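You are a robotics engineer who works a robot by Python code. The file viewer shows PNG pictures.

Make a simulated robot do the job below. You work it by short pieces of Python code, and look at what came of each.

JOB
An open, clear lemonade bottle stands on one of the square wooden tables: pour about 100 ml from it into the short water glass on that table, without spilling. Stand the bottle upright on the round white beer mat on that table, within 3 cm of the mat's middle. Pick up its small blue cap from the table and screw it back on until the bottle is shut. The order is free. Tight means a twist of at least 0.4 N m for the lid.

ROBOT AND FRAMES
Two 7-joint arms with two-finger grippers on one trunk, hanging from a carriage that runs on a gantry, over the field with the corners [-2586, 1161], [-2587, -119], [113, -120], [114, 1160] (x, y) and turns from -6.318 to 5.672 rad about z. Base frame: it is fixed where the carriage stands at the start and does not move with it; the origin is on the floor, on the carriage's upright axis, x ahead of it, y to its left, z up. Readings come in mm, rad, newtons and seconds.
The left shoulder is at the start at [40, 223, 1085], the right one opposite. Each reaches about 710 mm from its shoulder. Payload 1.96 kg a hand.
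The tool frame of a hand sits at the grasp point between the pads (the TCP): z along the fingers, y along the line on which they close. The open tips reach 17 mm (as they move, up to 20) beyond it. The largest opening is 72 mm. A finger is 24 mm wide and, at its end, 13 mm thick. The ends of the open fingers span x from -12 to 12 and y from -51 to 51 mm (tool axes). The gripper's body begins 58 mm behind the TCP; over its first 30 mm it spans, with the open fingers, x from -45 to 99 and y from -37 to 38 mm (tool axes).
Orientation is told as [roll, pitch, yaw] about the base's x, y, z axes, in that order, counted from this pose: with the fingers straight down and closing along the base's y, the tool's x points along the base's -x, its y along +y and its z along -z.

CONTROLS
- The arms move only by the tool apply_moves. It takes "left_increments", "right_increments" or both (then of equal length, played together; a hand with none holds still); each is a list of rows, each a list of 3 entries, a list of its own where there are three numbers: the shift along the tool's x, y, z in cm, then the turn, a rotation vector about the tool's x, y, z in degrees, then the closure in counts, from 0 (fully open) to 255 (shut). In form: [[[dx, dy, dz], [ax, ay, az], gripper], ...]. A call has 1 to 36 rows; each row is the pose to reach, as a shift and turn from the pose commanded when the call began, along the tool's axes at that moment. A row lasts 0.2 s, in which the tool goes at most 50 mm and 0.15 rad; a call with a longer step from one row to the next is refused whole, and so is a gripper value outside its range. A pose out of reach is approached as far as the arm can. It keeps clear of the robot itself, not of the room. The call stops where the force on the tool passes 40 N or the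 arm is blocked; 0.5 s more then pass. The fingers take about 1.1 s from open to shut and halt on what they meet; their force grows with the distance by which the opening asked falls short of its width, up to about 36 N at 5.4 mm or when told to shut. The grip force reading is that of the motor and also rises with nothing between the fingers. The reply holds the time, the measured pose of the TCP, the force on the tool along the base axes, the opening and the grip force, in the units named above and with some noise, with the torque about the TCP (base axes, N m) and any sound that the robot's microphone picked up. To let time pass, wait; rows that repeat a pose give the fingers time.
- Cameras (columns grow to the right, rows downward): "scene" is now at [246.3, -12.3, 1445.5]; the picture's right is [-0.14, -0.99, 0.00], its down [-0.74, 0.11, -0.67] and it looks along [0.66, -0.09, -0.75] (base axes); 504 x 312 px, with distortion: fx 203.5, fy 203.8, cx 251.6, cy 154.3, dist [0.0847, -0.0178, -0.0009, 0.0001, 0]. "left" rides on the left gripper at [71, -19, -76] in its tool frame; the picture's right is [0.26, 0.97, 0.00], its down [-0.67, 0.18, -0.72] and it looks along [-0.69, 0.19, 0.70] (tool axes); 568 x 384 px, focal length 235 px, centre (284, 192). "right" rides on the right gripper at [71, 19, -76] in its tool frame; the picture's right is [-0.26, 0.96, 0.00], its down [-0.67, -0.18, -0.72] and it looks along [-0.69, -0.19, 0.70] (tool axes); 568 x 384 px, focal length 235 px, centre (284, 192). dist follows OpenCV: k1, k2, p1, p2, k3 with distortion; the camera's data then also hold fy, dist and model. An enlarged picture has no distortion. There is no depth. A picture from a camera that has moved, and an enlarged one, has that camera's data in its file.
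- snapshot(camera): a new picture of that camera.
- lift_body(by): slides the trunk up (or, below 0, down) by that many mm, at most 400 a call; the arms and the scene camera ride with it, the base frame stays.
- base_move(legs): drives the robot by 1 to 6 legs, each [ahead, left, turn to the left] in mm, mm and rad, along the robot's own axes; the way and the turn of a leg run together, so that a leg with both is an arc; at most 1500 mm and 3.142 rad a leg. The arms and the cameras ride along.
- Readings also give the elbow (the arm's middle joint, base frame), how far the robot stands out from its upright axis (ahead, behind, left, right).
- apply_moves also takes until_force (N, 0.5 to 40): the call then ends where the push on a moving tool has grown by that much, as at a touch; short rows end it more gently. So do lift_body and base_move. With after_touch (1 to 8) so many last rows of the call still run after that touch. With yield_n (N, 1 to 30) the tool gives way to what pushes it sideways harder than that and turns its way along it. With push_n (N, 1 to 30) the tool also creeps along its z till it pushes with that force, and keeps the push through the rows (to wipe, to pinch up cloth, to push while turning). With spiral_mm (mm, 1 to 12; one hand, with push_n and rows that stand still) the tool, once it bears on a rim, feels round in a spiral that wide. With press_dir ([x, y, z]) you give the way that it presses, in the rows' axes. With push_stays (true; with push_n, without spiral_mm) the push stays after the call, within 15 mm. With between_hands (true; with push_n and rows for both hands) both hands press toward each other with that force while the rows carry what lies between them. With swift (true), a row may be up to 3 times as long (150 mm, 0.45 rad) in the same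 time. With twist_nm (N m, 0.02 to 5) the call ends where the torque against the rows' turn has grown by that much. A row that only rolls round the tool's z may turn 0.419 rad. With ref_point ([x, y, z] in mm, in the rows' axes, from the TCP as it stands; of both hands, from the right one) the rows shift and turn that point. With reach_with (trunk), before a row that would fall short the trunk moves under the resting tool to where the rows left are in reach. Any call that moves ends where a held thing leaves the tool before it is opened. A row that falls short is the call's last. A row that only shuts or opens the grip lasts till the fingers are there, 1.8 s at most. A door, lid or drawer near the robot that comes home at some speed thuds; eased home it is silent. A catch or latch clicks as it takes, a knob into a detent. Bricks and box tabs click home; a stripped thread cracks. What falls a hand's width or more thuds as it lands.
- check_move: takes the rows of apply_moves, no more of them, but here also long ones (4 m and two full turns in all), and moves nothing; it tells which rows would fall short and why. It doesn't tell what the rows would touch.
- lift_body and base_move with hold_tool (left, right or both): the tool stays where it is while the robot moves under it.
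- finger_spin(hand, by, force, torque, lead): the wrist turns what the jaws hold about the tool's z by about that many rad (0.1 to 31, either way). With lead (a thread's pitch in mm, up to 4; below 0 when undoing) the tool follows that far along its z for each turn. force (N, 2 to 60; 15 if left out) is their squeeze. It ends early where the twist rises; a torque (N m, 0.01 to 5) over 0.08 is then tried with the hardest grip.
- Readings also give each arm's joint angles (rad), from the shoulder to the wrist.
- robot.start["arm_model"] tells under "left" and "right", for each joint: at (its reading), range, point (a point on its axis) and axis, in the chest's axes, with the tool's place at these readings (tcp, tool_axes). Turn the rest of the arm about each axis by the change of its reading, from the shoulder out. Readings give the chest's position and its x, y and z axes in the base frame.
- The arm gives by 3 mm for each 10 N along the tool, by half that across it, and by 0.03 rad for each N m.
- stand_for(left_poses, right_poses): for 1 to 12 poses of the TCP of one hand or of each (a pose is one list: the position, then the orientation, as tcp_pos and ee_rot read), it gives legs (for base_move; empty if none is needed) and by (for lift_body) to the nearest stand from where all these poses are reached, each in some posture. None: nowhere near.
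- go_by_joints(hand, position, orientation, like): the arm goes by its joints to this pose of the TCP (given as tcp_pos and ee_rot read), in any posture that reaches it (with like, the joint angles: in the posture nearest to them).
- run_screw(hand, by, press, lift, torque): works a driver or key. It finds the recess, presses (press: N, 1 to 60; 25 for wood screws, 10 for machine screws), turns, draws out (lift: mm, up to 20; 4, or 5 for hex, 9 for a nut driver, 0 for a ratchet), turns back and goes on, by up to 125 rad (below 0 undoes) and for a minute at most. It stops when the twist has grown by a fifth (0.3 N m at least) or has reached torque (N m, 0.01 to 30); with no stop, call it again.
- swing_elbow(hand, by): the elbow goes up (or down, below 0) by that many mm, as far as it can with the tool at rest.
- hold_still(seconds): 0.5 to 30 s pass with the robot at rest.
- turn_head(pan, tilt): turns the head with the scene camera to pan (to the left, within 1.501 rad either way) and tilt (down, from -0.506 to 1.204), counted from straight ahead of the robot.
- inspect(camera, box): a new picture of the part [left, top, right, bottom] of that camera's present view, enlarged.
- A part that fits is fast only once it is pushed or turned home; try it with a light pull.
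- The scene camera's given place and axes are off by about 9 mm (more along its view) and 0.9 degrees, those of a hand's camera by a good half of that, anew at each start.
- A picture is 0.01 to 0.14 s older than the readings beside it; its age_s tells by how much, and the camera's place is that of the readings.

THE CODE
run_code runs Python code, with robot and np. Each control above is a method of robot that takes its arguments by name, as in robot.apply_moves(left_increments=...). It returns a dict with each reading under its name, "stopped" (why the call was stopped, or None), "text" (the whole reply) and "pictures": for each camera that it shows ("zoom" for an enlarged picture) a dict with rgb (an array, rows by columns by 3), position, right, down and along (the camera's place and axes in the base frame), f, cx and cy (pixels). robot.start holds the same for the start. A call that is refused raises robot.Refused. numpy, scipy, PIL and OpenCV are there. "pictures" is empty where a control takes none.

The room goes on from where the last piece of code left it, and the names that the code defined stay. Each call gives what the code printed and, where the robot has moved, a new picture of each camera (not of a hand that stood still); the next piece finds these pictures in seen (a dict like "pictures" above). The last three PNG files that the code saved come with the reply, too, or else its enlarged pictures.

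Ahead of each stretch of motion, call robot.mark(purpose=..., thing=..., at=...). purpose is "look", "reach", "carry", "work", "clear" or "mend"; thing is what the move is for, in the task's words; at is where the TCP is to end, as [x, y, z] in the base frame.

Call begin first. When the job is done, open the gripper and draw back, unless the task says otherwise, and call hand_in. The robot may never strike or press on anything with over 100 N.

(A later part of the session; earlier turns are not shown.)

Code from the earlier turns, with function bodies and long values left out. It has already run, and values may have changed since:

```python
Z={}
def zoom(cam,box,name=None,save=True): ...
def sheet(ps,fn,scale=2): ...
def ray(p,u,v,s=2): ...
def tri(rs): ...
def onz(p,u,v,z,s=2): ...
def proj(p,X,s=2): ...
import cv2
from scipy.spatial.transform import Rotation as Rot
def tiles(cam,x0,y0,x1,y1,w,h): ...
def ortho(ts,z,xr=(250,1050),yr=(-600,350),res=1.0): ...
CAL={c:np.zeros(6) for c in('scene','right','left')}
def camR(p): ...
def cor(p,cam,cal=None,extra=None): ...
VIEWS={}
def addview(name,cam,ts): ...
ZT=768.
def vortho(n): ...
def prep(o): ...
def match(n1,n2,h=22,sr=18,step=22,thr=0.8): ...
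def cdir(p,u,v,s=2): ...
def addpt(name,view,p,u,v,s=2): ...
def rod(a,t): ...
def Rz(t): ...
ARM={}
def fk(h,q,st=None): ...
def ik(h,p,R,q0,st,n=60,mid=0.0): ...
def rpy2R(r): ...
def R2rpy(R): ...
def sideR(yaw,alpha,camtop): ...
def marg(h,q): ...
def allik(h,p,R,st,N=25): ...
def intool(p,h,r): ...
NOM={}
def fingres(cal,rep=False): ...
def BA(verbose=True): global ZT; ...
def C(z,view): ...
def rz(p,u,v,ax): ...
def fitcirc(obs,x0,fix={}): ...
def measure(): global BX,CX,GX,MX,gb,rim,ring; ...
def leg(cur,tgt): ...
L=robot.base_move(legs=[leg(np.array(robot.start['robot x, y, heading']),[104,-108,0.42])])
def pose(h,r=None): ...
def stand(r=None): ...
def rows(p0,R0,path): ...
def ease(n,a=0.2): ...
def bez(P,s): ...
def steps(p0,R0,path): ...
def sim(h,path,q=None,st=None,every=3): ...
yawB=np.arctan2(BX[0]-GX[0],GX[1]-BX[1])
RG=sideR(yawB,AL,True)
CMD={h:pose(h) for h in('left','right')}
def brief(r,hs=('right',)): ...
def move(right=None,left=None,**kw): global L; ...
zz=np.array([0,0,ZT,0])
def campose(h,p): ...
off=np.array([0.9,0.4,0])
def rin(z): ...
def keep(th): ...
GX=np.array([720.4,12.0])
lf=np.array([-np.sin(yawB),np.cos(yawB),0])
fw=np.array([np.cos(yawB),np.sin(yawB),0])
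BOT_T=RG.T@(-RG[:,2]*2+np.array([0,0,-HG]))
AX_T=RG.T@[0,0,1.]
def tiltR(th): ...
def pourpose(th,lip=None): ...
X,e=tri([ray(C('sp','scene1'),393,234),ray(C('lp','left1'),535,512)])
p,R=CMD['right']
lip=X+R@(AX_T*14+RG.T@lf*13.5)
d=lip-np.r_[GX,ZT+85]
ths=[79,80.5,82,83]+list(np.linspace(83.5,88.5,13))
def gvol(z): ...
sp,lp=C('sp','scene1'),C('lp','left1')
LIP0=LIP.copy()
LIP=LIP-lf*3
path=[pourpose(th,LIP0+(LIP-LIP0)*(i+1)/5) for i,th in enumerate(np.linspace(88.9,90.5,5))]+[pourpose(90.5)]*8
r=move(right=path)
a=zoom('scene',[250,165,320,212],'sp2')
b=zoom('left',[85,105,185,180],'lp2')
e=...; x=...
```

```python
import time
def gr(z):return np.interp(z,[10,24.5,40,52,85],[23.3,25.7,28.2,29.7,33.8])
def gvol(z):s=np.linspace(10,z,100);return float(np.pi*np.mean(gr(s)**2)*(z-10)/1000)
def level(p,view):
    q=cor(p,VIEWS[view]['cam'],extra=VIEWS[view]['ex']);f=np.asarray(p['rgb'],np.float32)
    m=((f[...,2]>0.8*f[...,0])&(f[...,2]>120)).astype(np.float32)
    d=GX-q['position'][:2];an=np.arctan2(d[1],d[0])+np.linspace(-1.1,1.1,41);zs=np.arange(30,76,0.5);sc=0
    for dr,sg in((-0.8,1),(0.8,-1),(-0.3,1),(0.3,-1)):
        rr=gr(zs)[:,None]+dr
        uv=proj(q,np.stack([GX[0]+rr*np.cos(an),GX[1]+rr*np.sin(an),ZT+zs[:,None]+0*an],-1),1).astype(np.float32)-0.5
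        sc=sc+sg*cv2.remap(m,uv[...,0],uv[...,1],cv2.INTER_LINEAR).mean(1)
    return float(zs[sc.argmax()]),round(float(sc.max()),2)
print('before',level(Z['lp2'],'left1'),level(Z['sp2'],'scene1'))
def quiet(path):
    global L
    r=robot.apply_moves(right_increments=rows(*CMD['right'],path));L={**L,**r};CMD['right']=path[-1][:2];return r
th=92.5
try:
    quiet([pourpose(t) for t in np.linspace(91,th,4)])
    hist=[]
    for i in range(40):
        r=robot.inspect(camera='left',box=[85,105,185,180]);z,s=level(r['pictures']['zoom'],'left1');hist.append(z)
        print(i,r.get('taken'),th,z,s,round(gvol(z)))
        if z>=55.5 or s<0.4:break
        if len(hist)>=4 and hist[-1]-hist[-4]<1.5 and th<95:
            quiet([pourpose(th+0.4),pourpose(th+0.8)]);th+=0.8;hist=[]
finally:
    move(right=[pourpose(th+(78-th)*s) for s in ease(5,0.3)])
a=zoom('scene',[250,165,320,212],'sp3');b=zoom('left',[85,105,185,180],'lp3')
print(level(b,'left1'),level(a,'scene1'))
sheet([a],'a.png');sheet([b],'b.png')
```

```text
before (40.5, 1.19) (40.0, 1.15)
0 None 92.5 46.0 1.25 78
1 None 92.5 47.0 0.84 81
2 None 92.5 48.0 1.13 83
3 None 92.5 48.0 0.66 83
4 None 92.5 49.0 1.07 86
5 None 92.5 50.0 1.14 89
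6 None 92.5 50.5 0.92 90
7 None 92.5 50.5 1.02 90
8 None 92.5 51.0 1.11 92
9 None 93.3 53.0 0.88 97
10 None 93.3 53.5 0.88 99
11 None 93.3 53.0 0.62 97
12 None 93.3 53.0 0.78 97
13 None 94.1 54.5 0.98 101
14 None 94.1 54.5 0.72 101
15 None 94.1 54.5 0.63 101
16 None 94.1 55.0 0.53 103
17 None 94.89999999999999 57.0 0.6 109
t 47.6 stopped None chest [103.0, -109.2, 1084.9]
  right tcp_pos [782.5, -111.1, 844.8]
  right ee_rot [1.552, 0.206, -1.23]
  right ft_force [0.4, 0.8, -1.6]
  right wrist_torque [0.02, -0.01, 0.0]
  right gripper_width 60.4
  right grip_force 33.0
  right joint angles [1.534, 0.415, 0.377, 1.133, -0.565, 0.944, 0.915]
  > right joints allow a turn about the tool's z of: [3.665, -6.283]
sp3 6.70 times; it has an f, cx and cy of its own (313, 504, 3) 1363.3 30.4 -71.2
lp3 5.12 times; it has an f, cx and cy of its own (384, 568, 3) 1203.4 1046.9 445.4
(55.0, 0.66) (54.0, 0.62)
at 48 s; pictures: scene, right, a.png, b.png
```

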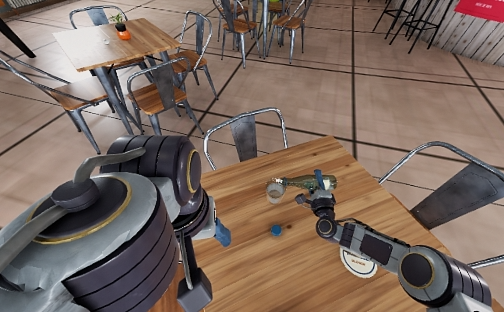

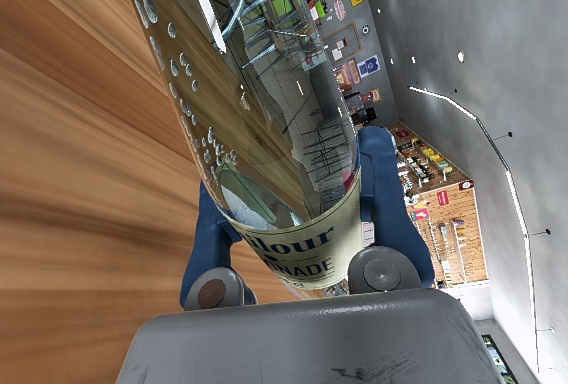

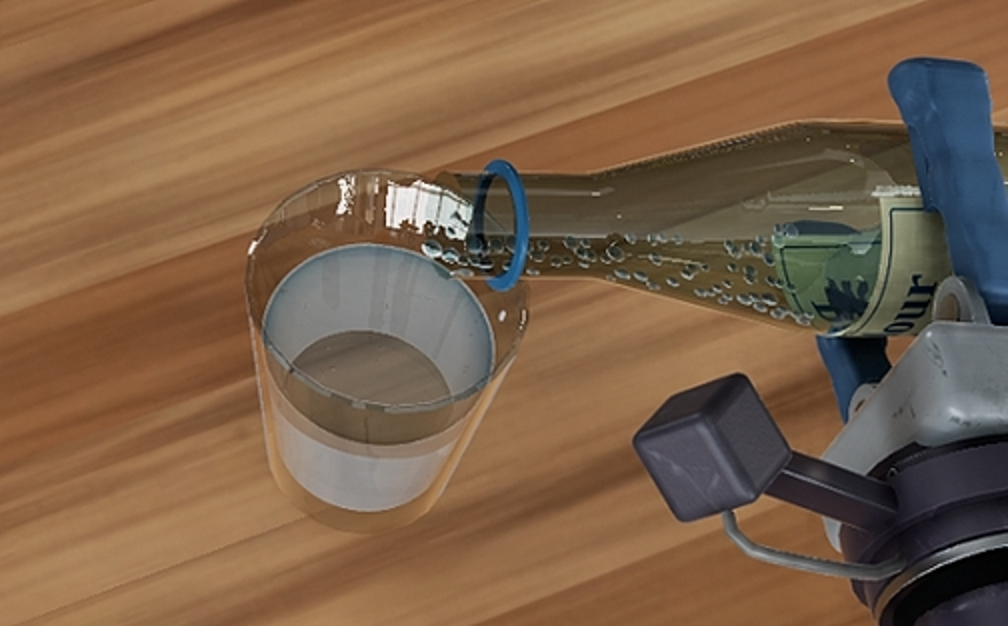

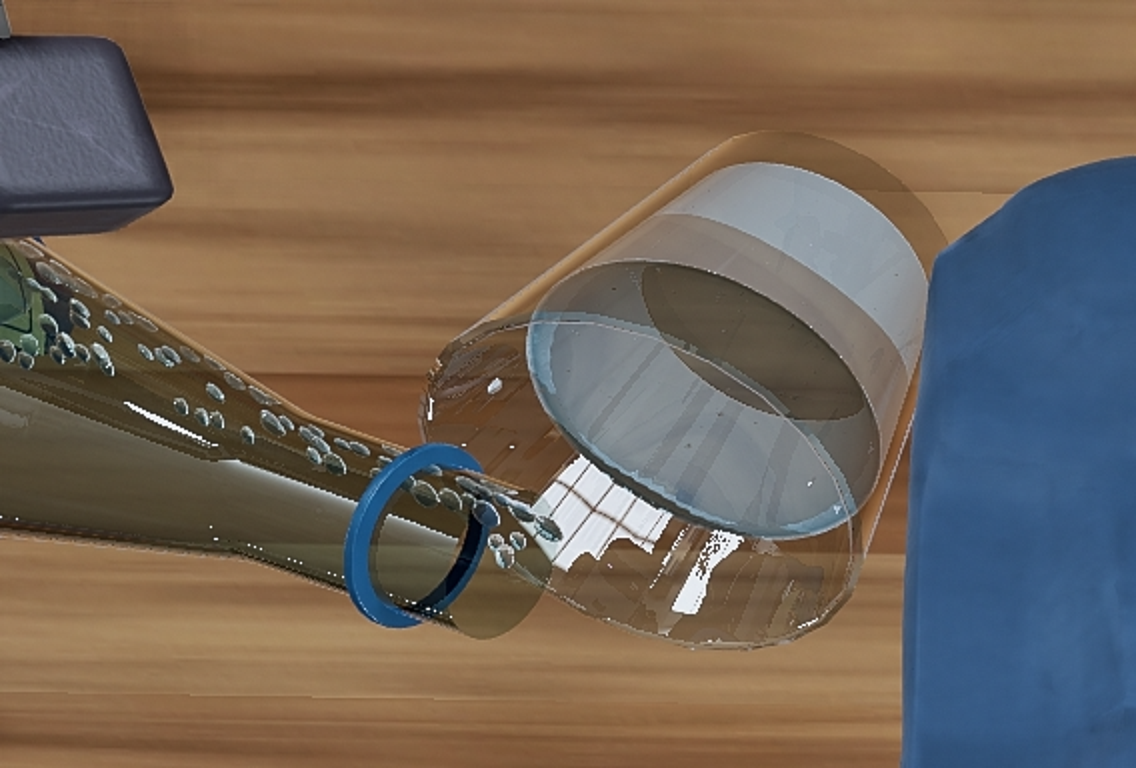

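```python
sp,lp=C('sp3','scene1'),C('lp3','left1')
obs=[(sp,[(262,335),(290,275),(365,243),(440,262),(490,320),(494,355),(450,420),(370,444),(300,415)]),(lp,[(526,345),(560,285),(645,259),(760,295),(850,380),(880,465),(850,518),(780,540),(690,522),(590,460),(540,395)])]
for fx in({0:GX[0],1:GX[1]},{}):
    x,e=fitcirc(obs,[*GX,815,30],fx);print('surface',x-zz,e,gvol(x[2]-ZT))
x,e=fitcirc([(sp,[(247,275),(285,198),(380,168),(529,300),(490,378),(385,410),(290,370)]),(lp,[(420,410),(450,345),(550,316),(700,345),(810,435),(862,550),(825,625),(735,650),(620,625)])],[*GX,845,36],{2:ZT+85.2});print('rim',x-zz,e)
x,e=fitcirc([(sp,[(290,475),(320,501),(365,511),(410,501),(440,473)]),(lp,[(710,178),(760,162),(830,180),(895,230),(922,275)])],[*GX,770,24],{0:GX[0],1:GX[1]});print('floor',x-zz,e)
MXY=np.array([602,-273.])
for yw in(0.1,0.25,0.4):
    Rm=Rz(yw-yawB)@RG;pm=np.r_[MXY,ZT+25]-Rm@BOT_T
    q=np.array([1.4,0.95,0.67,1.48,-0.94,0.56,1.6])
    for hd in(0.42,0.2,0,-0.2,-0.4,-0.6):
        st=[103,-110,hd,1085];q,e=ik('right',pm,Rm,q,st,mid=0.1);print(yw,hd,q,round(e,3),fk('right',q,st)[2][3].round())
for hd in(-0.5,-0.6,-0.7):
    st=[103,-110,hd,1085]
    for p in([605,-20,ZT+22],[*MXY,ZT+240],[*MXY,ZT+208]):
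        q,e=ik('left',np.array(p),rpy2R([0,0,hd]),ARM['left']['at'],st,mid=0.05);print('left',hd,q,round(e,3),fk('left',q,st)[2][3].round())
```

```text
surface [720.4   12.    57.72  30.63] 0.84 110.58073618688807
surface [721.78  12.75  56.14  30.76] 0.57 106.02020508052664
rim [720.05  12.94  85.2   36.51] 0.56
floor [720.4   12.     8.26  23.42] 0.61
0.1 0.42 [ 0.3   1.15  1.79  2.1  -1.43  0.61  0.57] 0.0 [ 363. -486.  961.]
0.1 0.2 [ 0.5   0.94  1.79  1.97 -1.12  0.63  0.62] 0.0 [ 312. -493.  933.]
0.1 0 [ 0.67  0.73  1.72  1.81 -0.89  0.61  0.71] 0.0 [ 278. -486.  921.]
0.1 -0.2 [ 0.8   0.51  1.66  1.62 -0.71  0.57  0.81] 0.0 [ 249. -471.  918.]
0.1 -0.4 [ 0.89  0.26  1.6   1.4  -0.55  0.48  0.92] 0.0 [ 223. -447.  922.]
0.1 -0.6 [ 0.94  0.    1.55  1.15 -0.43  0.36  1.01] 0.0 [ 200. -412.  931.]
0.25 0.42 [ 0.89  1.26  1.06  2.08 -1.44  0.56  0.84] 0.0 [ 393. -488. 1010.]
0.25 0.2 [ 0.97  1.05  1.18  1.95 -1.13  0.6   0.93] 0.0 [ 346. -506.  991.]
0.25 0 [ 1.05  0.83  1.23  1.8  -0.89  0.58  1.04] 0.0 [ 309. -507.  980.]
0.25 -0.2 [ 1.11  0.58  1.26  1.61 -0.7   0.52  1.15] 0.0 [ 275. -494.  973.]
0.25 -0.4 [ 1.13  0.31  1.28  1.39 -0.55  0.41  1.24] 0.0 [ 242. -470.  969.]
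0.25 -0.6 [ 1.13  0.03  1.3   1.12 -0.43  0.25  1.3 ] 0.0 [ 213. -432.  966.]
0.4 0.42 [ 1.29  1.3   0.6   2.05 -1.35  0.44  1.03] 0.0 [ 400. -491. 1039.]
0.4 0.2 [ 1.31  1.06  0.76  1.92 -1.11  0.48  1.14] 0.0 [ 362. -507. 1029.]
0.4 0 [ 1.33  0.81  0.86  1.76 -0.91  0.48  1.27] 0.0 [ 328. -507. 1022.]
0.4 -0.2 [ 1.33  0.55  0.94  1.56 -0.75  0.41  1.4 ] 0.0 [ 293. -496. 1014.]
0.4 -0.4 [ 1.31  0.29  1.01  1.33 -0.61  0.29  1.49] 0.0 [ 258. -473. 1004.]
0.4 -0.6 [ 1.25  0.    1.08  1.04 -0.5   0.1   1.54] 0.0 [ 224. -434.  990.]
left -0.5 [ 2.13  0.41  0.09  1.7   0.31 -0.38 -0.43] 0.0 [ 485.   52. 1188.]
left -0.5 [ 2.23 -0.2   0.28  0.91  0.38 -1.28 -0.03] 0.0 [ 407.  -90. 1219.]
left -0.5 [ 2.18 -0.19  0.3   0.96  0.39 -1.19 -0.04] 0.0 [ 413.  -92. 1209.]
left -0.6 [ 2.2   0.54  0.01  1.8   0.33 -0.32 -0.56] 0.0 [ 500.   51. 1195.]
left -0.6 [ 2.33 -0.08  0.27  1.12  0.38 -1.18 -0.11] 0.0 [ 416.  -89. 1244.]
left -0.6 [ 2.28 -0.07  0.29  1.16  0.39 -1.1  -0.11] 0.0 [ 425.  -91. 1233.]
left -0.7 [ 2.3   0.69 -0.09  1.88  0.38 -0.25 -0.7 ] 0.0 [ 513.   55. 1198.]
left -0.7 [ 2.42  0.03  0.23  1.3   0.39 -1.11 -0.2 ] 0.0 [ 425.  -88. 1263.]
left -0.7 [ 2.36  0.05  0.25  1.33  0.4  -1.02 -0.2 ] 0.0 [ 435.  -91. 1252.]
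at 48 s; pictures: none, as the robot has not moved
```

```python
p0,R0=CMD['right']
pm=np.r_[MXY,ZT+27]-RG@BOT_T+off
n=18;S=np.r_[0,0,ease(n-2,0.4)];TH=np.r_[78*(1-ease(n-3,0.3)),0,0,0]
path=[(bez([p0,p0+[-20,-50,0],pm+[40,25,15],pm-[0,0,20]],s)+[0,0,20*min(1,(i+1)/5)],tiltR(th),255) for i,(s,th) in enumerate(zip(S,TH))]
print([round((p+R@(BOT_T+RG.T@lf*28))[2]-ZT) for p,R,g in path],steps(p0,R0,path))
ck=robot.check_move(right_increments=rows(p0,R0,path))['text'];print(ck)
if 'every row' in ck:
    robot.mark(purpose='carry',thing='lemonade bottle to the beer mat',at=(pm-[0,0,25]).round().tolist())
    r=move(right=path)
    if not r['stopped']:
        r=robot.base_move(legs=[[0,0,-1.04]],hold_tool='right');L={**L,**r};print(r['text'])
```

```text
[47, 48, 48, 46, 44, 40, 37, 36, 37, 38, 40, 41, 40, 37, 34, 30, 28, 27] [29.947, 0.129]
every row is in reach
t 52.2 stopped None chest [103.1, -109.1, 1084.4]
  right tcp_pos [604.1, -273.7, 858.2]
  right ee_rot [0.021, 1.48, -2.697]
  right ft_force [-0.6, 0.2, -2.2]
  right wrist_torque [0.03, 0.06, 0.01]
  right gripper_width 60.4
  right grip_force 32.8
  right joint angles [1.375, 1.319, 0.518, 2.058, -1.318, 0.408, 1.056]
  > right joints allow a turn about the tool's z of: [1.92, -4.014]
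time_s: 60.9
left_tcp_pos: [441.0, -257.7, 1126.9]
left_ee_rot: [0.0, -0.001, -0.587]
left_ft_force: [0.6, 0.7, 0.9]
left_wrist_torque: [-0.02, -0.02, 0.01]
left_gripper_width: 72.1
left_grip_force: 0.0
left_joint angles: [2.876, -0.056, 0.628, 1.522, 0.51, -1.344, 0.124]
left_elbow: [316.0, -19.5, 1329.2]
right_tcp_pos: [609.5, -256.4, 859.6]
right_ee_rot: [-0.012, 1.485, -2.695]
right_ft_force: [0.1, 0.0, -1.5]
right_wrist_torque: [0.03, -0.01, 0.03]
right_gripper_width: 60.4
right_grip_force: 33.0
right_joint angles: [1.314, -0.061, 0.922, 0.977, -0.569, 0.108, 1.693]
right_elbow: [240.4, -421.4, 1003.0]
trunk travel left (down, up): [-408.0, 432.0]
robot x, y, heading: [102.5, -107.6, -0.582]
stands out: [551.0, 94.0, 282.0, 283.0]
chest position: [103.1, -109.2, 1084.4]
chest axes: [[0.8335, -0.5526, -0.0001], [0.5526, 0.8335, 0.0], [0.0001, 0.0, 1.0]]
head pan, tilt: [-0.141, 0.841]
at 61 s; pictures: scene, right, left
```

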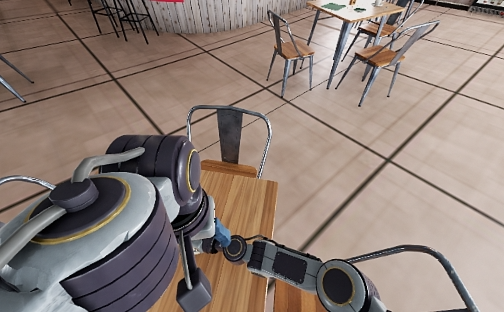

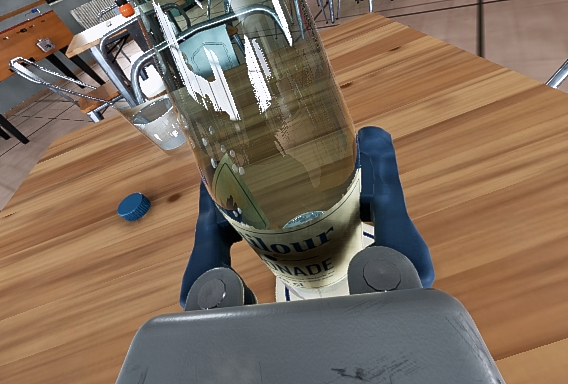

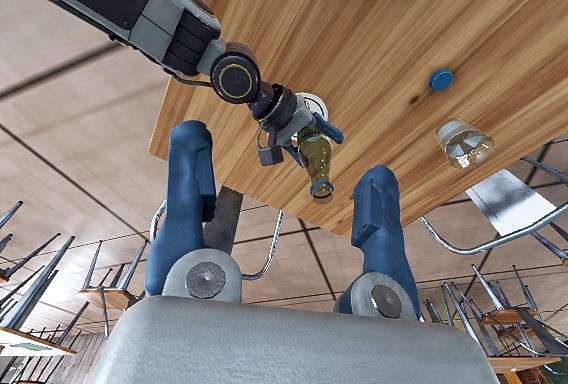

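```python
addview('left3','left',tiles('left',200,0,568,240,142,96));addview('right3','right',tiles('right',0,20,568,384,190,128))
for a,b in(('right1','left3'),('left1','left3'),('right1','right3')):match(a,b,sr=8,h=18,step=20,thr=0.75)
BA()
sheet([zoom('left',[270,85,360,210],'lb3')],'a.png')
sheet([zoom('right',[130,0,400,305],'rb4')],'b.png')
sheet([zoom('left',[405,60,505,175],'lc3')],'c.png')
```

```text
right1 left3 281
left1 left3 143
right1 right3 258
finger 0 [  7.45  28.76 -20.12] [0.1, 0.2, 0.0, 0.0, 0.3, 0.2, 0.1, 0.0]
finger 1 [  8.98  24.81 -49.4 ] [0.1, 0.1, 0.1, 0.1]
finger 2 [ 7.61 36.7   6.86] [0.4, 0.4, 0.8, 0.1]
scene0 right0 med 0.06
scene0 left0 med 0.05
left0 right0 med 0.04
scene1 right1 med 0.11
scene1 left1 med 0.11
right0 right1 med 0.08
left0 left1 med 0.09
scene0 scene1 med 0.1
right1 right2 med 0.13
scene1 right2 med 0.18
right1 left3 med 0.12
left1 left3 med 0.11
right1 right3 med 0.1
cap [605.02 -20.49 771.86] [0.7, 0.2, 0.6]
ring [ 806.96 -175.79  942.4 ] [0.3, 0.3]
top [ 807.9  -176.28  956.16] [0.4, 0.4]
ldot [ 777.61 -175.26  828.12] [0.2, 0.1, 0.3, 0.1, 0.2, 0.1]
ZT 760.2380106869592 0.9171370117399212
scene [ -5.48   1.22  -4.27  -8.18  -7.13 -14.83] [0.68 0.8  1.07 1.13 0.98 1.19]
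right [-3.91  0.05 -2.27  1.35 -2.38  0.19] [0.12 0.32 1.01 0.59 0.54 0.82]
left [-3.53  1.32  2.87 14.23  7.14 -8.77] [0.14 0.34 0.96 0.84 0.78 0.93]
lb3 3.07 times; it has an f, cx and cy of its own (384, 568, 3) 722.0 188.8 328.7
rb4 1.26 times; it has an f, cx and cy of its own (384, 568, 3) 295.9 307.9 241.7
lc3 3.34 times; it has an f, cx and cy of its own (384, 568, 3) 784.8 -287.0 440.8
at 61 s; pictures: a.png, b.png, c.png
```

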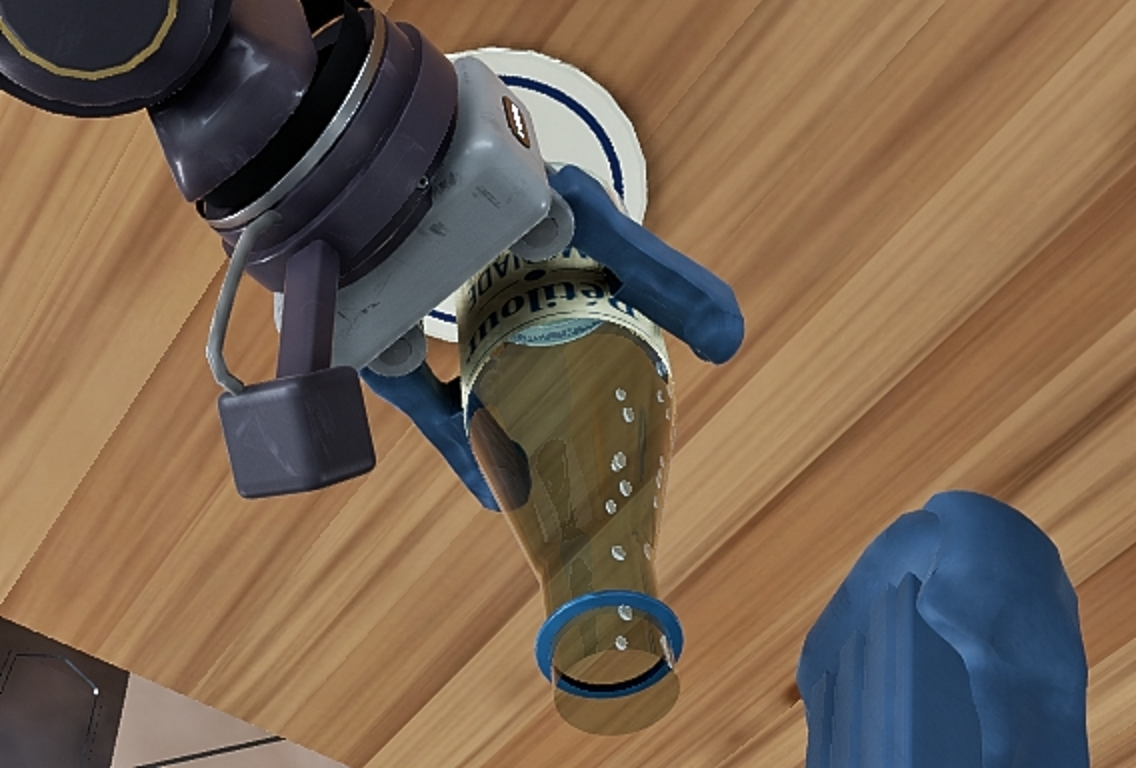

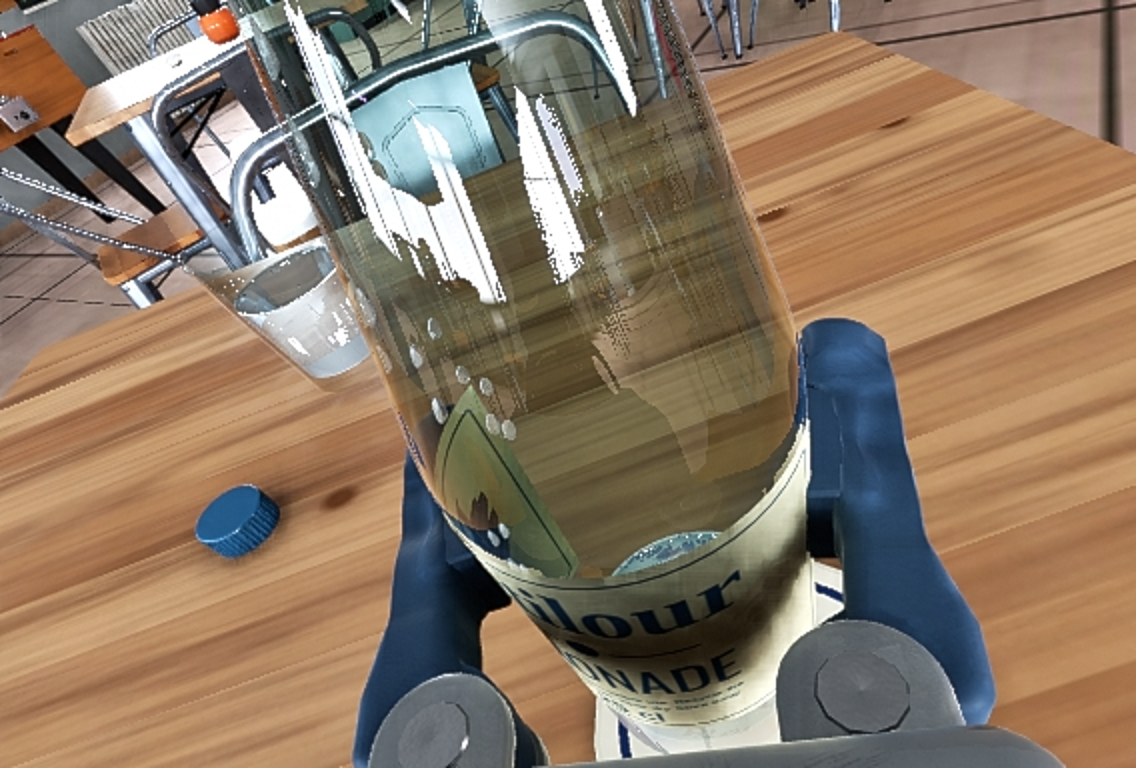

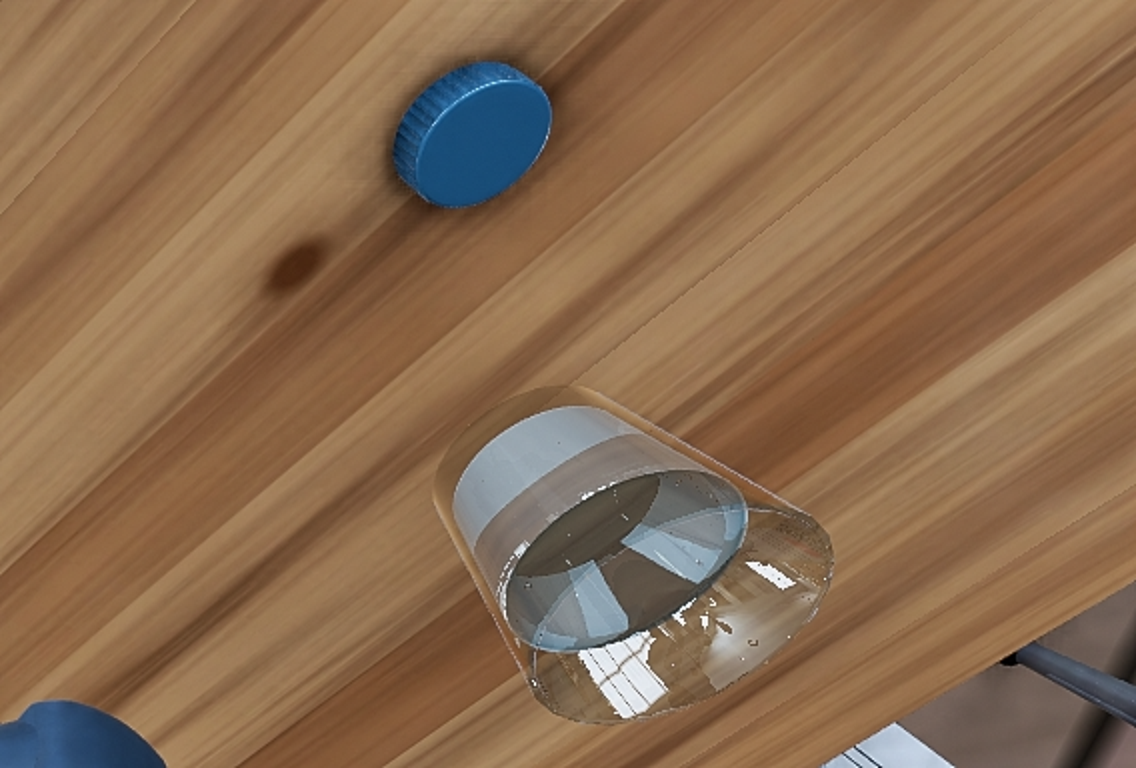

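```python
zz=np.array([0,0,ZT,0])
lb3,rb4,lc3=C('lb3','left3'),C('rb4','right3'),C('lc3','left3')
def truepose(h,view):return campose(h,cor(VIEWS[view]['ts'][0],h,{h:np.zeros(6)},VIEWS[view]['ex']))
pe,Re=truepose('right','right3');print('right',pe,'axis',Re@AX_T*100,'bottom',pe+Re@BOT_T,'top',pe+Re@(BOT_T+198*AX_T))
print('left',truepose('left','left3')[0],pose('left')[0])
zb=(pe+Re@BOT_T)[2]
for fx in({},{3:13.6},{2:zb+198}):print('mouth',fitcirc([(lb3,[(553,697),(570,724),(612,736),(660,721),(680,688),(620,648),(575,663)])],[607,-257,985,13.6],fx))
print('label top',fitcirc([(rb4,[(455,527),(500,560),(580,577),(660,563),(740,520),(790,457),(806,420)]),(lb3,[(467,400),(490,352),(530,323),(580,315),(630,330),(660,358)])],[607,-257,878,28.5]))
print('label bot',fitcirc([(rb4,[(592,690),(630,718),(690,727),(740,715),(772,697)])],[607,-257,815,28.5],{3:28.5}))
print('rest',fitcirc([(rb4,[(613,574),(640,548),(680,533),(720,531)]),(lb3,[(510,341),(550,347),(585,337),(602,322)])],[607,-257,800,26.5],{0:607.5,1:-257.5,3:26.5})[0][2]-zb)
print('cap',fitcirc([(lc3,[(520,72),(490,60),(440,78),(405,115),(393,155),(400,178)])],[605,-20,760,16.4],{2:ZT,3:16.4}),fitcirc([(lc3,[(552,115),(538,160),(500,196),(455,208),(425,200)])],[605,-20,774,16],{2:ZT+13.8,3:16.1}))
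print('glass level',fitcirc([(lc3,[(504,605),(530,545),(600,492),(680,470),(730,484),(747,520),(710,585),(640,632),(560,652),(520,640)])],[*GX,815,30],{0:719.5,1:12})[0]-zz)
```

```text
right [ 610.32 -255.61  859.82] axis [ -0.16  -0.17 100.  ] bottom [ 608.65 -256.37  787.99] top [ 608.32 -256.71  985.99]
left [ 441.16 -256.8  1127.11] [ 441.  -257.7 1126.9]
mouth (array([ 373.4 , -237.87, 1201.71,    0.  ]), np.float64(0.0))
mouth (array([ 603.09, -257.51,  986.92,   13.6 ]), np.float64(0.13))
mouth (array([ 604.08, -257.6 ,  985.99,   13.66]), np.float64(0.13))
label top (array([ 604.67, -258.21,  878.67,   27.58]), np.float64(0.52))
label bot (array([ 605.15, -259.01,  822.3 ,   28.5 ]), np.float64(0.12))
rest 16.00405959245313
cap (array([604.27, -20.79, 760.24,  16.4 ]), np.float64(0.19)) (array([604.63, -20.94, 774.04,  16.1 ]), np.float64(0.24))
glass level [719.5   12.    57.54  30.47]
at 61 s; pictures: none, as the robot has not moved
```

```python
def avgpose(h,view=None):
    a=pose(h);b=truepose(h,view) if view else campose(h,L['pictures'][h])
    return (a[0]+b[0])/2,Rot.from_matrix([a[1],b[1]]).mean().as_matrix()
CMD['right']=avgpose('right','right3');CMD['left']=avgpose('left','left3')
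pr0,Rr0=CMD['right'];pl0,Rl0=CMD['left']
pr1=np.array([pr0[0]-3.7,pr0[1]-15,838.])
CAP=np.array([604.4,-20.8]);pl1=np.r_[CAP,ZT+55];y0=L['left_ee_rot'][2];yC=0.9
S=ease(15,0.25)
rp=[(bez([pr0,np.r_[pr1[:2],pr0[2]-5],pr1],s),Rr0,255) for s in S]
lp_=[(bez([pl0,pl0+[60,150,-30],pl1+[0,0,130],pl1],s),rpy2R([0,0,y0+(yC-y0)*s]),round(75*s)) for s in S]
print(steps(pl0,Rl0,lp_));sim('left',lp_)
ck=robot.check_move(right_increments=rows(pr0,Rr0,rp),left_increments=rows(pl0,Rl0,lp_))['text'];print(ck)
if 'short' not in ck:
    robot.mark(purpose='reach',thing='blue cap',at=[604,-21,783])
    r=move(right=rp,left=lp_)
    if not r['stopped']:
        robot.mark(purpose='carry',thing='lemonade bottle onto the beer mat',at=(pr1-[0,0,5]).round().tolist())
        r=move(right=[(pr1-[0,0,1.5*i],Rr0,255) for i in range(1,8)],until_force=3.5)
```

```text
[42.612, 0.132]
0 [ 443. -252. 1126.] [ 2.88 -0.04  0.62  1.54  0.52 -1.33  0.12] 0.0 [ 318.  -17. 1329.]
3 [ 479. -179. 1098.] [ 2.94  0.15  0.54  1.79  0.66 -1.18  0.17] 0.0 [ 337.   34. 1334.]
6 [ 536.  -94. 1024.] [ 2.87  0.4   0.35  1.97  0.77 -0.88  0.3 ] 0.0 [ 385.   83. 1313.]
9 [584. -40. 926.] [ 2.65  0.59  0.2   1.95  0.76 -0.58  0.5 ] 0.0 [ 443.  101. 1266.]
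12 [604. -21. 834.] [ 2.35  0.69  0.21  1.84  0.68 -0.37  0.75] 0.0 [ 485.   98. 1209.]
14 [604. -21. 815.] [ 2.28  0.7   0.23  1.81  0.66 -0.34  0.82] 0.0 [ 492.   96. 1197.]
every row is in reach
t 64.4 stopped None chest [103.1, -109.1, 1084.4]
  right tcp_pos [606.7, -270.5, 836.3]
  right ee_rot [-0.013, 1.482, -2.695]
  right ft_force [-0.1, 0.6, -1.7]
  right wrist_torque [0.01, -0.03, 0.01]
  right gripper_width 60.4
  right grip_force 33.5
  right joint angles [1.248, -0.058, 0.908, 0.887, -0.611, 0.044, 1.691]
  left tcp_pos [602.9, -20.3, 814.5]
  left ee_rot [0.001, 0.002, 0.902]
  left ft_force [0.4, -0.3, -0.9]
  left wrist_torque [0.0, 0.0, 0.03]
  left gripper_width 52.1
  left grip_force 0.0
  left joint angles [2.304, 0.644, 0.152, 1.833, 0.572, -0.353, 0.864]
  > left joints allow a turn about the tool's z of: [4.363, -2.269]
  > right joints allow a turn about the tool's z of: [2.793, -5.411]
t 66.0 stopped stopped in row 6 (right hand): the force on the tool changed by as much as was asked; the commanded pose now lies on the row's line, as far along as the tool got chest [104.7, -109.5, 1085.1]
  right tcp_pos [606.2, -270.6, 832.4]
  right ee_rot [-0.028, 1.483, -2.709]
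  right ft_force [-0.3, -0.2, -0.2]
  right wrist_torque [0.05, 0.06, -0.01]
  right gripper_width 60.4
  right grip_force 32.8
  right joint angles [1.23, -0.065, 0.908, 0.862, -0.614, 0.033, 1.691]
  > right joints allow a turn about the tool's z of: [2.793, -5.585]
  > stopped in row 6 (right hand): the force on the tool changed by as much as was asked; the commanded pose now lies on the row's line, as far along as the tool got
at 66 s; pictures: scene, right, left
```

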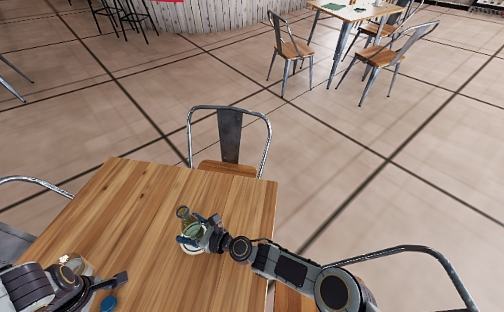

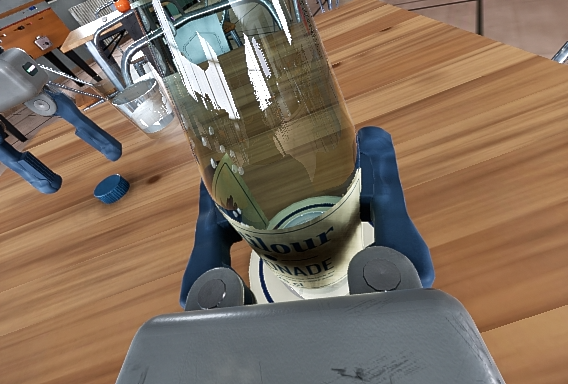

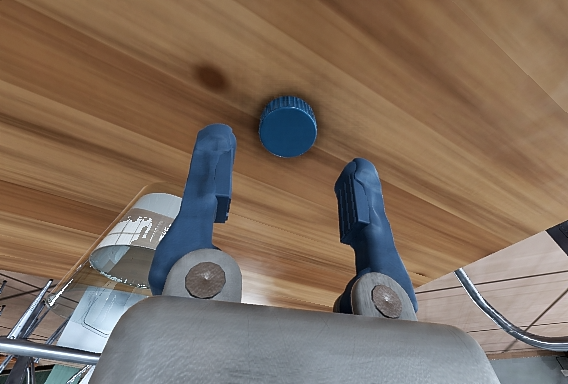

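```python
addview('left4','left',tiles('left',0,0,568,290,190,128));addview('right4','right',tiles('right',0,20,568,384,190,128))
for a,b in(('right1','left4'),('left3','left4'),('right1','right4'),('right4','left4')):match(a,b,sr=6,h=16,step=16,thr=0.75)
BA(False);print(ZT,CAL)
sheet([zoom('left',[185,85,395,235],'lc4')],'a.png')
sheet([zoom('right',[0,95,170,215],'rc4')],'b.png')
print(pose('left')[0],truepose('left','left4')[0],campose('left',seen['left'])[0])
```

```text
right1 left4 133
left3 left4 78
right1 right4 219
right4 left4 34
759.8006636157132 {'scene': array([-5.73,  0.86, -4.46, -0.01, -0.01, -0.01]), 'right': array([-3.87,  0.3 , -2.36,  0.  , -0.  ,  0.  ]), 'left': array([-3.5 ,  1.57,  2.69,  0.01,  0.01, -0.01])}
lc4 2.56 times; it has an f, cx and cy of its own (384, 568, 3) 601.7 268.6 273.9
rc4 3.20 times; it has an f, cx and cy of its own (384, 568, 3) 752.1 908.8 310.4
[602.8 -20.2 814.3] [603.51 -20.95 815.84] [603.42 -20.87 814.74]
at 66 s; pictures: a.png, b.png
```

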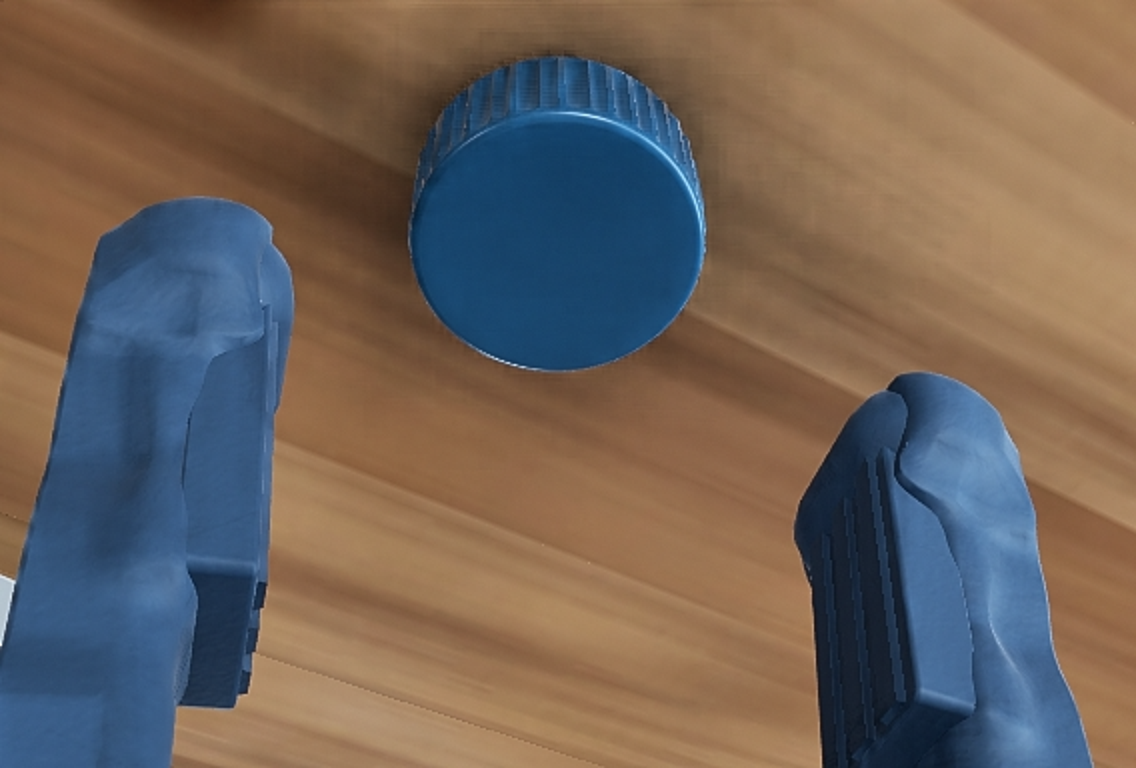

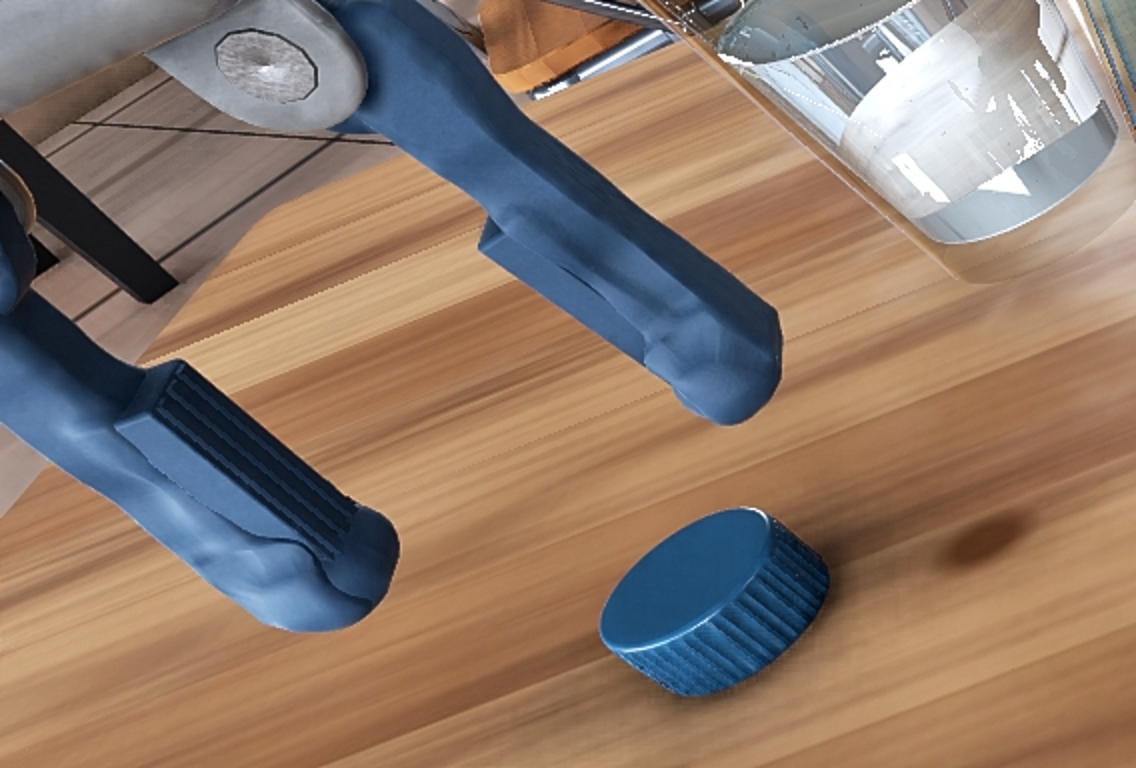

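```python
def TC(z,h):
    p=dict(Z[z]);p.update(NOM[h]);return cor(p,h)
t=TC('lc4','left')
base=[(432,128),(465,87),(510,63),(560,55),(610,66),(655,97),(687,142)]
top=[(409,245),(425,300),(480,353),(555,372),(630,355),(685,305),(706,245)]
print('tool base',fitcirc([(t,base)],[0,0,55,16.4],{3:16.4}),'top',fitcirc([(t,top)],[0,0,42,16.3],{3:16.3}))
w=C('lc4','left4');rc4=C('rc4','right4')
b2=[(828,570),(825,600),(790,648),(740,684),(695,697),(672,692)];t2=[(599,625),(620,582),(670,535),(720,511),(755,507)]
cb=fitcirc([(w,base),(rc4,b2)],[604,-21,760,16.4]);ct=fitcirc([(w,top),(rc4,t2)],[604,-21,774,16.4]);print(cb,ct)
pe,Re=truepose('left','left4');print(Re.T@(cb[0][:3]-pe),Re.T@(ct[0][:3]-pe),R2rpy(Re)*100)
print('pivot',Re.T@(tri([ray(rc4,265,65),ray(cor(seen['left'],'left',extra=VIEWS['left4']['ex']),205.8,279.4,1)])[0]-pe))
print('pad corner',Re.T@(tri([ray(rc4,153,415),ray(w,916,695)])[0]-pe),Re.T@(tri([ray(rc4,479,249),ray(w,254,569)])[0]-pe),'rib end',Re.T@(tri([ray(rc4,330,559),ray(w,884,449)])[0]-pe))
```

```text
tool base (array([-1.23, -0.33, 57.04, 16.4 ]), np.float64(0.1)) top (array([-0.37, -0.44, 42.25, 16.3 ]), np.float64(0.05))
(array([604.37, -20.6 , 759.41,  16.29]), np.float64(0.11)) (array([604.34, -20.7 , 773.2 ,  16.3 ]), np.float64(0.29))
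[-0.94 -0.55 56.43] [-0.82 -0.57 42.64] [ 0.17  0.24 90.17]
pivot [  7.72 -25.04 -49.43]
pad corner [  6.4   24.34 -19.25] [  6.53 -24.37 -19.57] rib end [ 7.37 27.54  8.88]
at 66 s; pictures: none, as the robot has not moved
```

```python
p0,R0=CMD['left'];p1=p0+R0@[-0.8,-0.5,34.8]
robot.mark(purpose='reach',thing='blue cap',at=p1.round().tolist())
r=move(left=[(p0+(p1-p0)*s,R0,75+round(25*s)) for s in ease(4,0.5)]+[(p1,R0,255)])
sheet([zoom('left',[185,85,395,235],'lc5')],'a.png')
sheet([zoom('right',[40,135,170,225],'rc5')],'b.png')
```

```text
t 68.1 stopped None chest [104.7, -109.5, 1085.2]
  left tcp_pos [603.0, -20.4, 781.1]
  left ee_rot [0.003, 0.002, 0.902]
  left ft_force [-0.5, -0.2, 0.2]
  left wrist_torque [0.01, 0.02, 0.03]
  left gripper_width 32.5
  left grip_force 35.2
  left joint angles [2.171, 0.642, 0.169, 1.775, 0.517, -0.297, 0.864]
  > left joints allow a turn about the tool's z of: [4.712, -2.269]
lc5 2.56 times; it has an f, cx and cy of its own (384, 568, 3) 601.7 268.6 273.9
rc5 4.27 times; it has an f, cx and cy of its own (384, 568, 3) 1002.8 1047.7 243.2
at 68 s; pictures: scene, left, a.png, b.png
```

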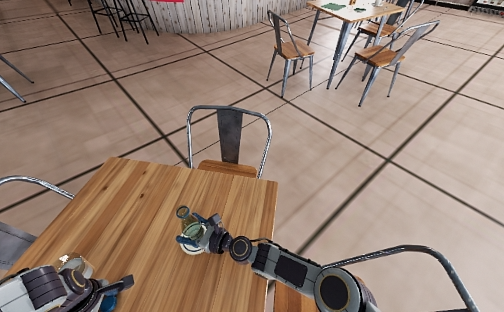

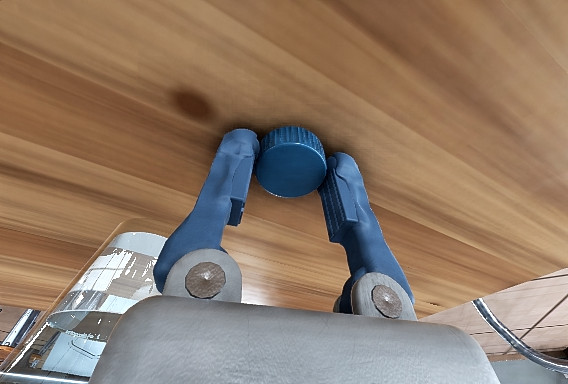

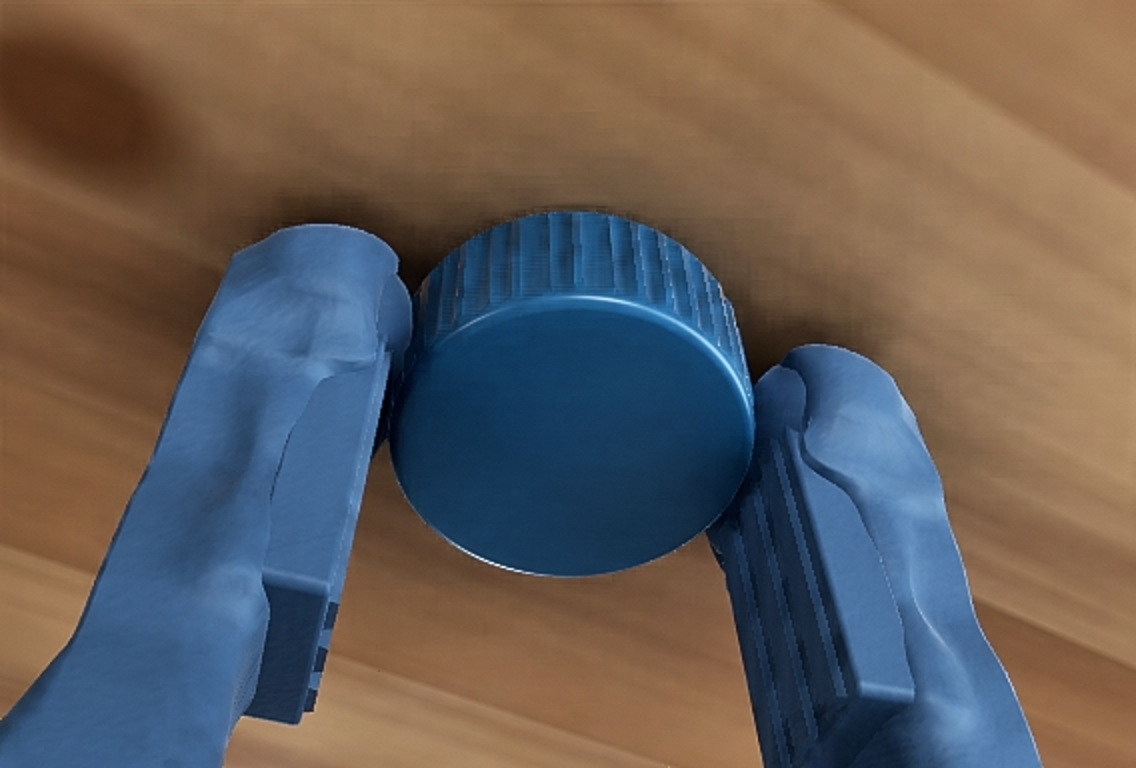

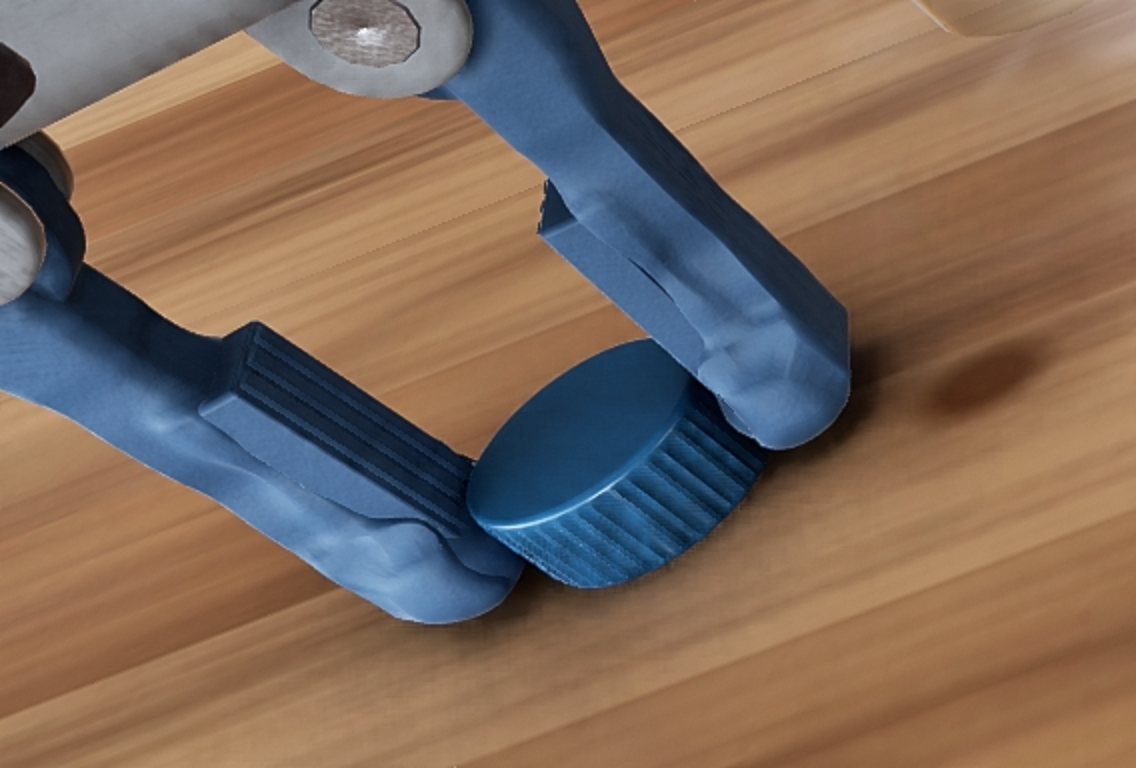

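```python
t=TC('lc5','left')
print('in hand base',fitcirc([(t,[(425,280),(470,239),(530,214),(580,211),(640,224),(695,259),(730,305)])],[0,0,22,16.3],{3:16.3}),'top',fitcirc([(t,[(390,430),(405,495),(470,555),(560,576),(650,562),(720,517),(753,440)])],[0,0,8,16.3],{3:16.3}))
p0,R0=CMD['left'];p1=np.array([600.5,-272.5,1003]);yS=2.25
path=[(bez([p0,p0+[0,0,170],p1+[0,110,50],p1],s),rpy2R([0,0,yC+(yS-yC)*s]),255) for s in ease(15,0.3)]
print([(round(np.linalg.norm(p[:2]-p1[:2])),round(p[2]-22-959)) for p,R,g in path],steps(p0,R0,path));sim('left',path)
ck=robot.check_move(left_increments=rows(p0,R0,path))['text'];print(ck)
if 'short' not in ck:
    robot.mark(purpose='carry',thing='blue cap onto the bottle',at=[600,-272,972])
    r=move(left=path)
    sheet([zoom('left',[225,60,365,210],'lc6')],'a.png')
    sheet([zoom('scene',[120,170,260,280],'sc6')],'b.png')
```

```text
in hand base (array([ 0.47,  0.16, 20.81, 16.3 ]), np.float64(0.1)) top (array([ 0.07,  0.37,  8.04, 16.3 ]), np.float64(0.06))
[(252, -195), (251, -179), (248, -154), (241, -121), (226, -82), (205, -48), (181, -19), (153, 4), (122, 21), (90, 31), (57, 35), (32, 32), (14, 28), (3, 24), (0, 22)] [41.722, 0.128]
0 [605. -21. 786.] [ 2.19  0.64  0.17  1.78  0.53 -0.3   0.87] 0.0 [ 502.   78. 1185.]
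3 [605. -32. 860.] [ 2.42  0.64  0.2   1.85  0.68 -0.44  1.09] 0.0 [ 478.   92. 1227.]
6 [603. -92. 962.] [ 2.55  0.49  0.39  1.73  0.88 -0.73  1.51] 0.0 [ 450.   66. 1266.]
9 [ 601. -182. 1012.] [ 2.44  0.23  0.56  1.38  1.   -0.96  1.89] 0.0 [ 439.  -10. 1266.]
12 [ 601. -258. 1009.] [ 2.25 -0.05  0.53  0.96  1.05 -1.13  2.15] 0.0 [ 427.  -88. 1229.]
14 [ 600. -272. 1003.] [ 2.2  -0.11  0.5   0.87  1.04 -1.18  2.21] 0.0 [ 424. -103. 1216.]
every row is in reach
t 71.5 stopped None chest [104.8, -109.5, 1085.2]
  left tcp_pos [600.2, -272.0, 1005.9]
  left ee_rot [-0.002, 0.003, 2.249]
  left ft_force [-0.3, 0.5, 0.0]
  left wrist_torque [0.02, -0.03, -0.01]
  left gripper_width 32.5
  left grip_force 35.7
  left joint angles [2.203, -0.106, 0.494, 0.873, 1.044, -1.18, 2.211]
  > left joints allow a turn about the tool's z of: [6.283, -1.222]
lc6 2.56 times; it has an f, cx and cy of its own (384, 568, 3) 601.7 255.8 337.9
sc6 2.92 times; it has an f, cx and cy of its own (313, 504, 3) 594.7 426.2 -44.8
at 72 s; pictures: scene, left, a.png, b.png
```

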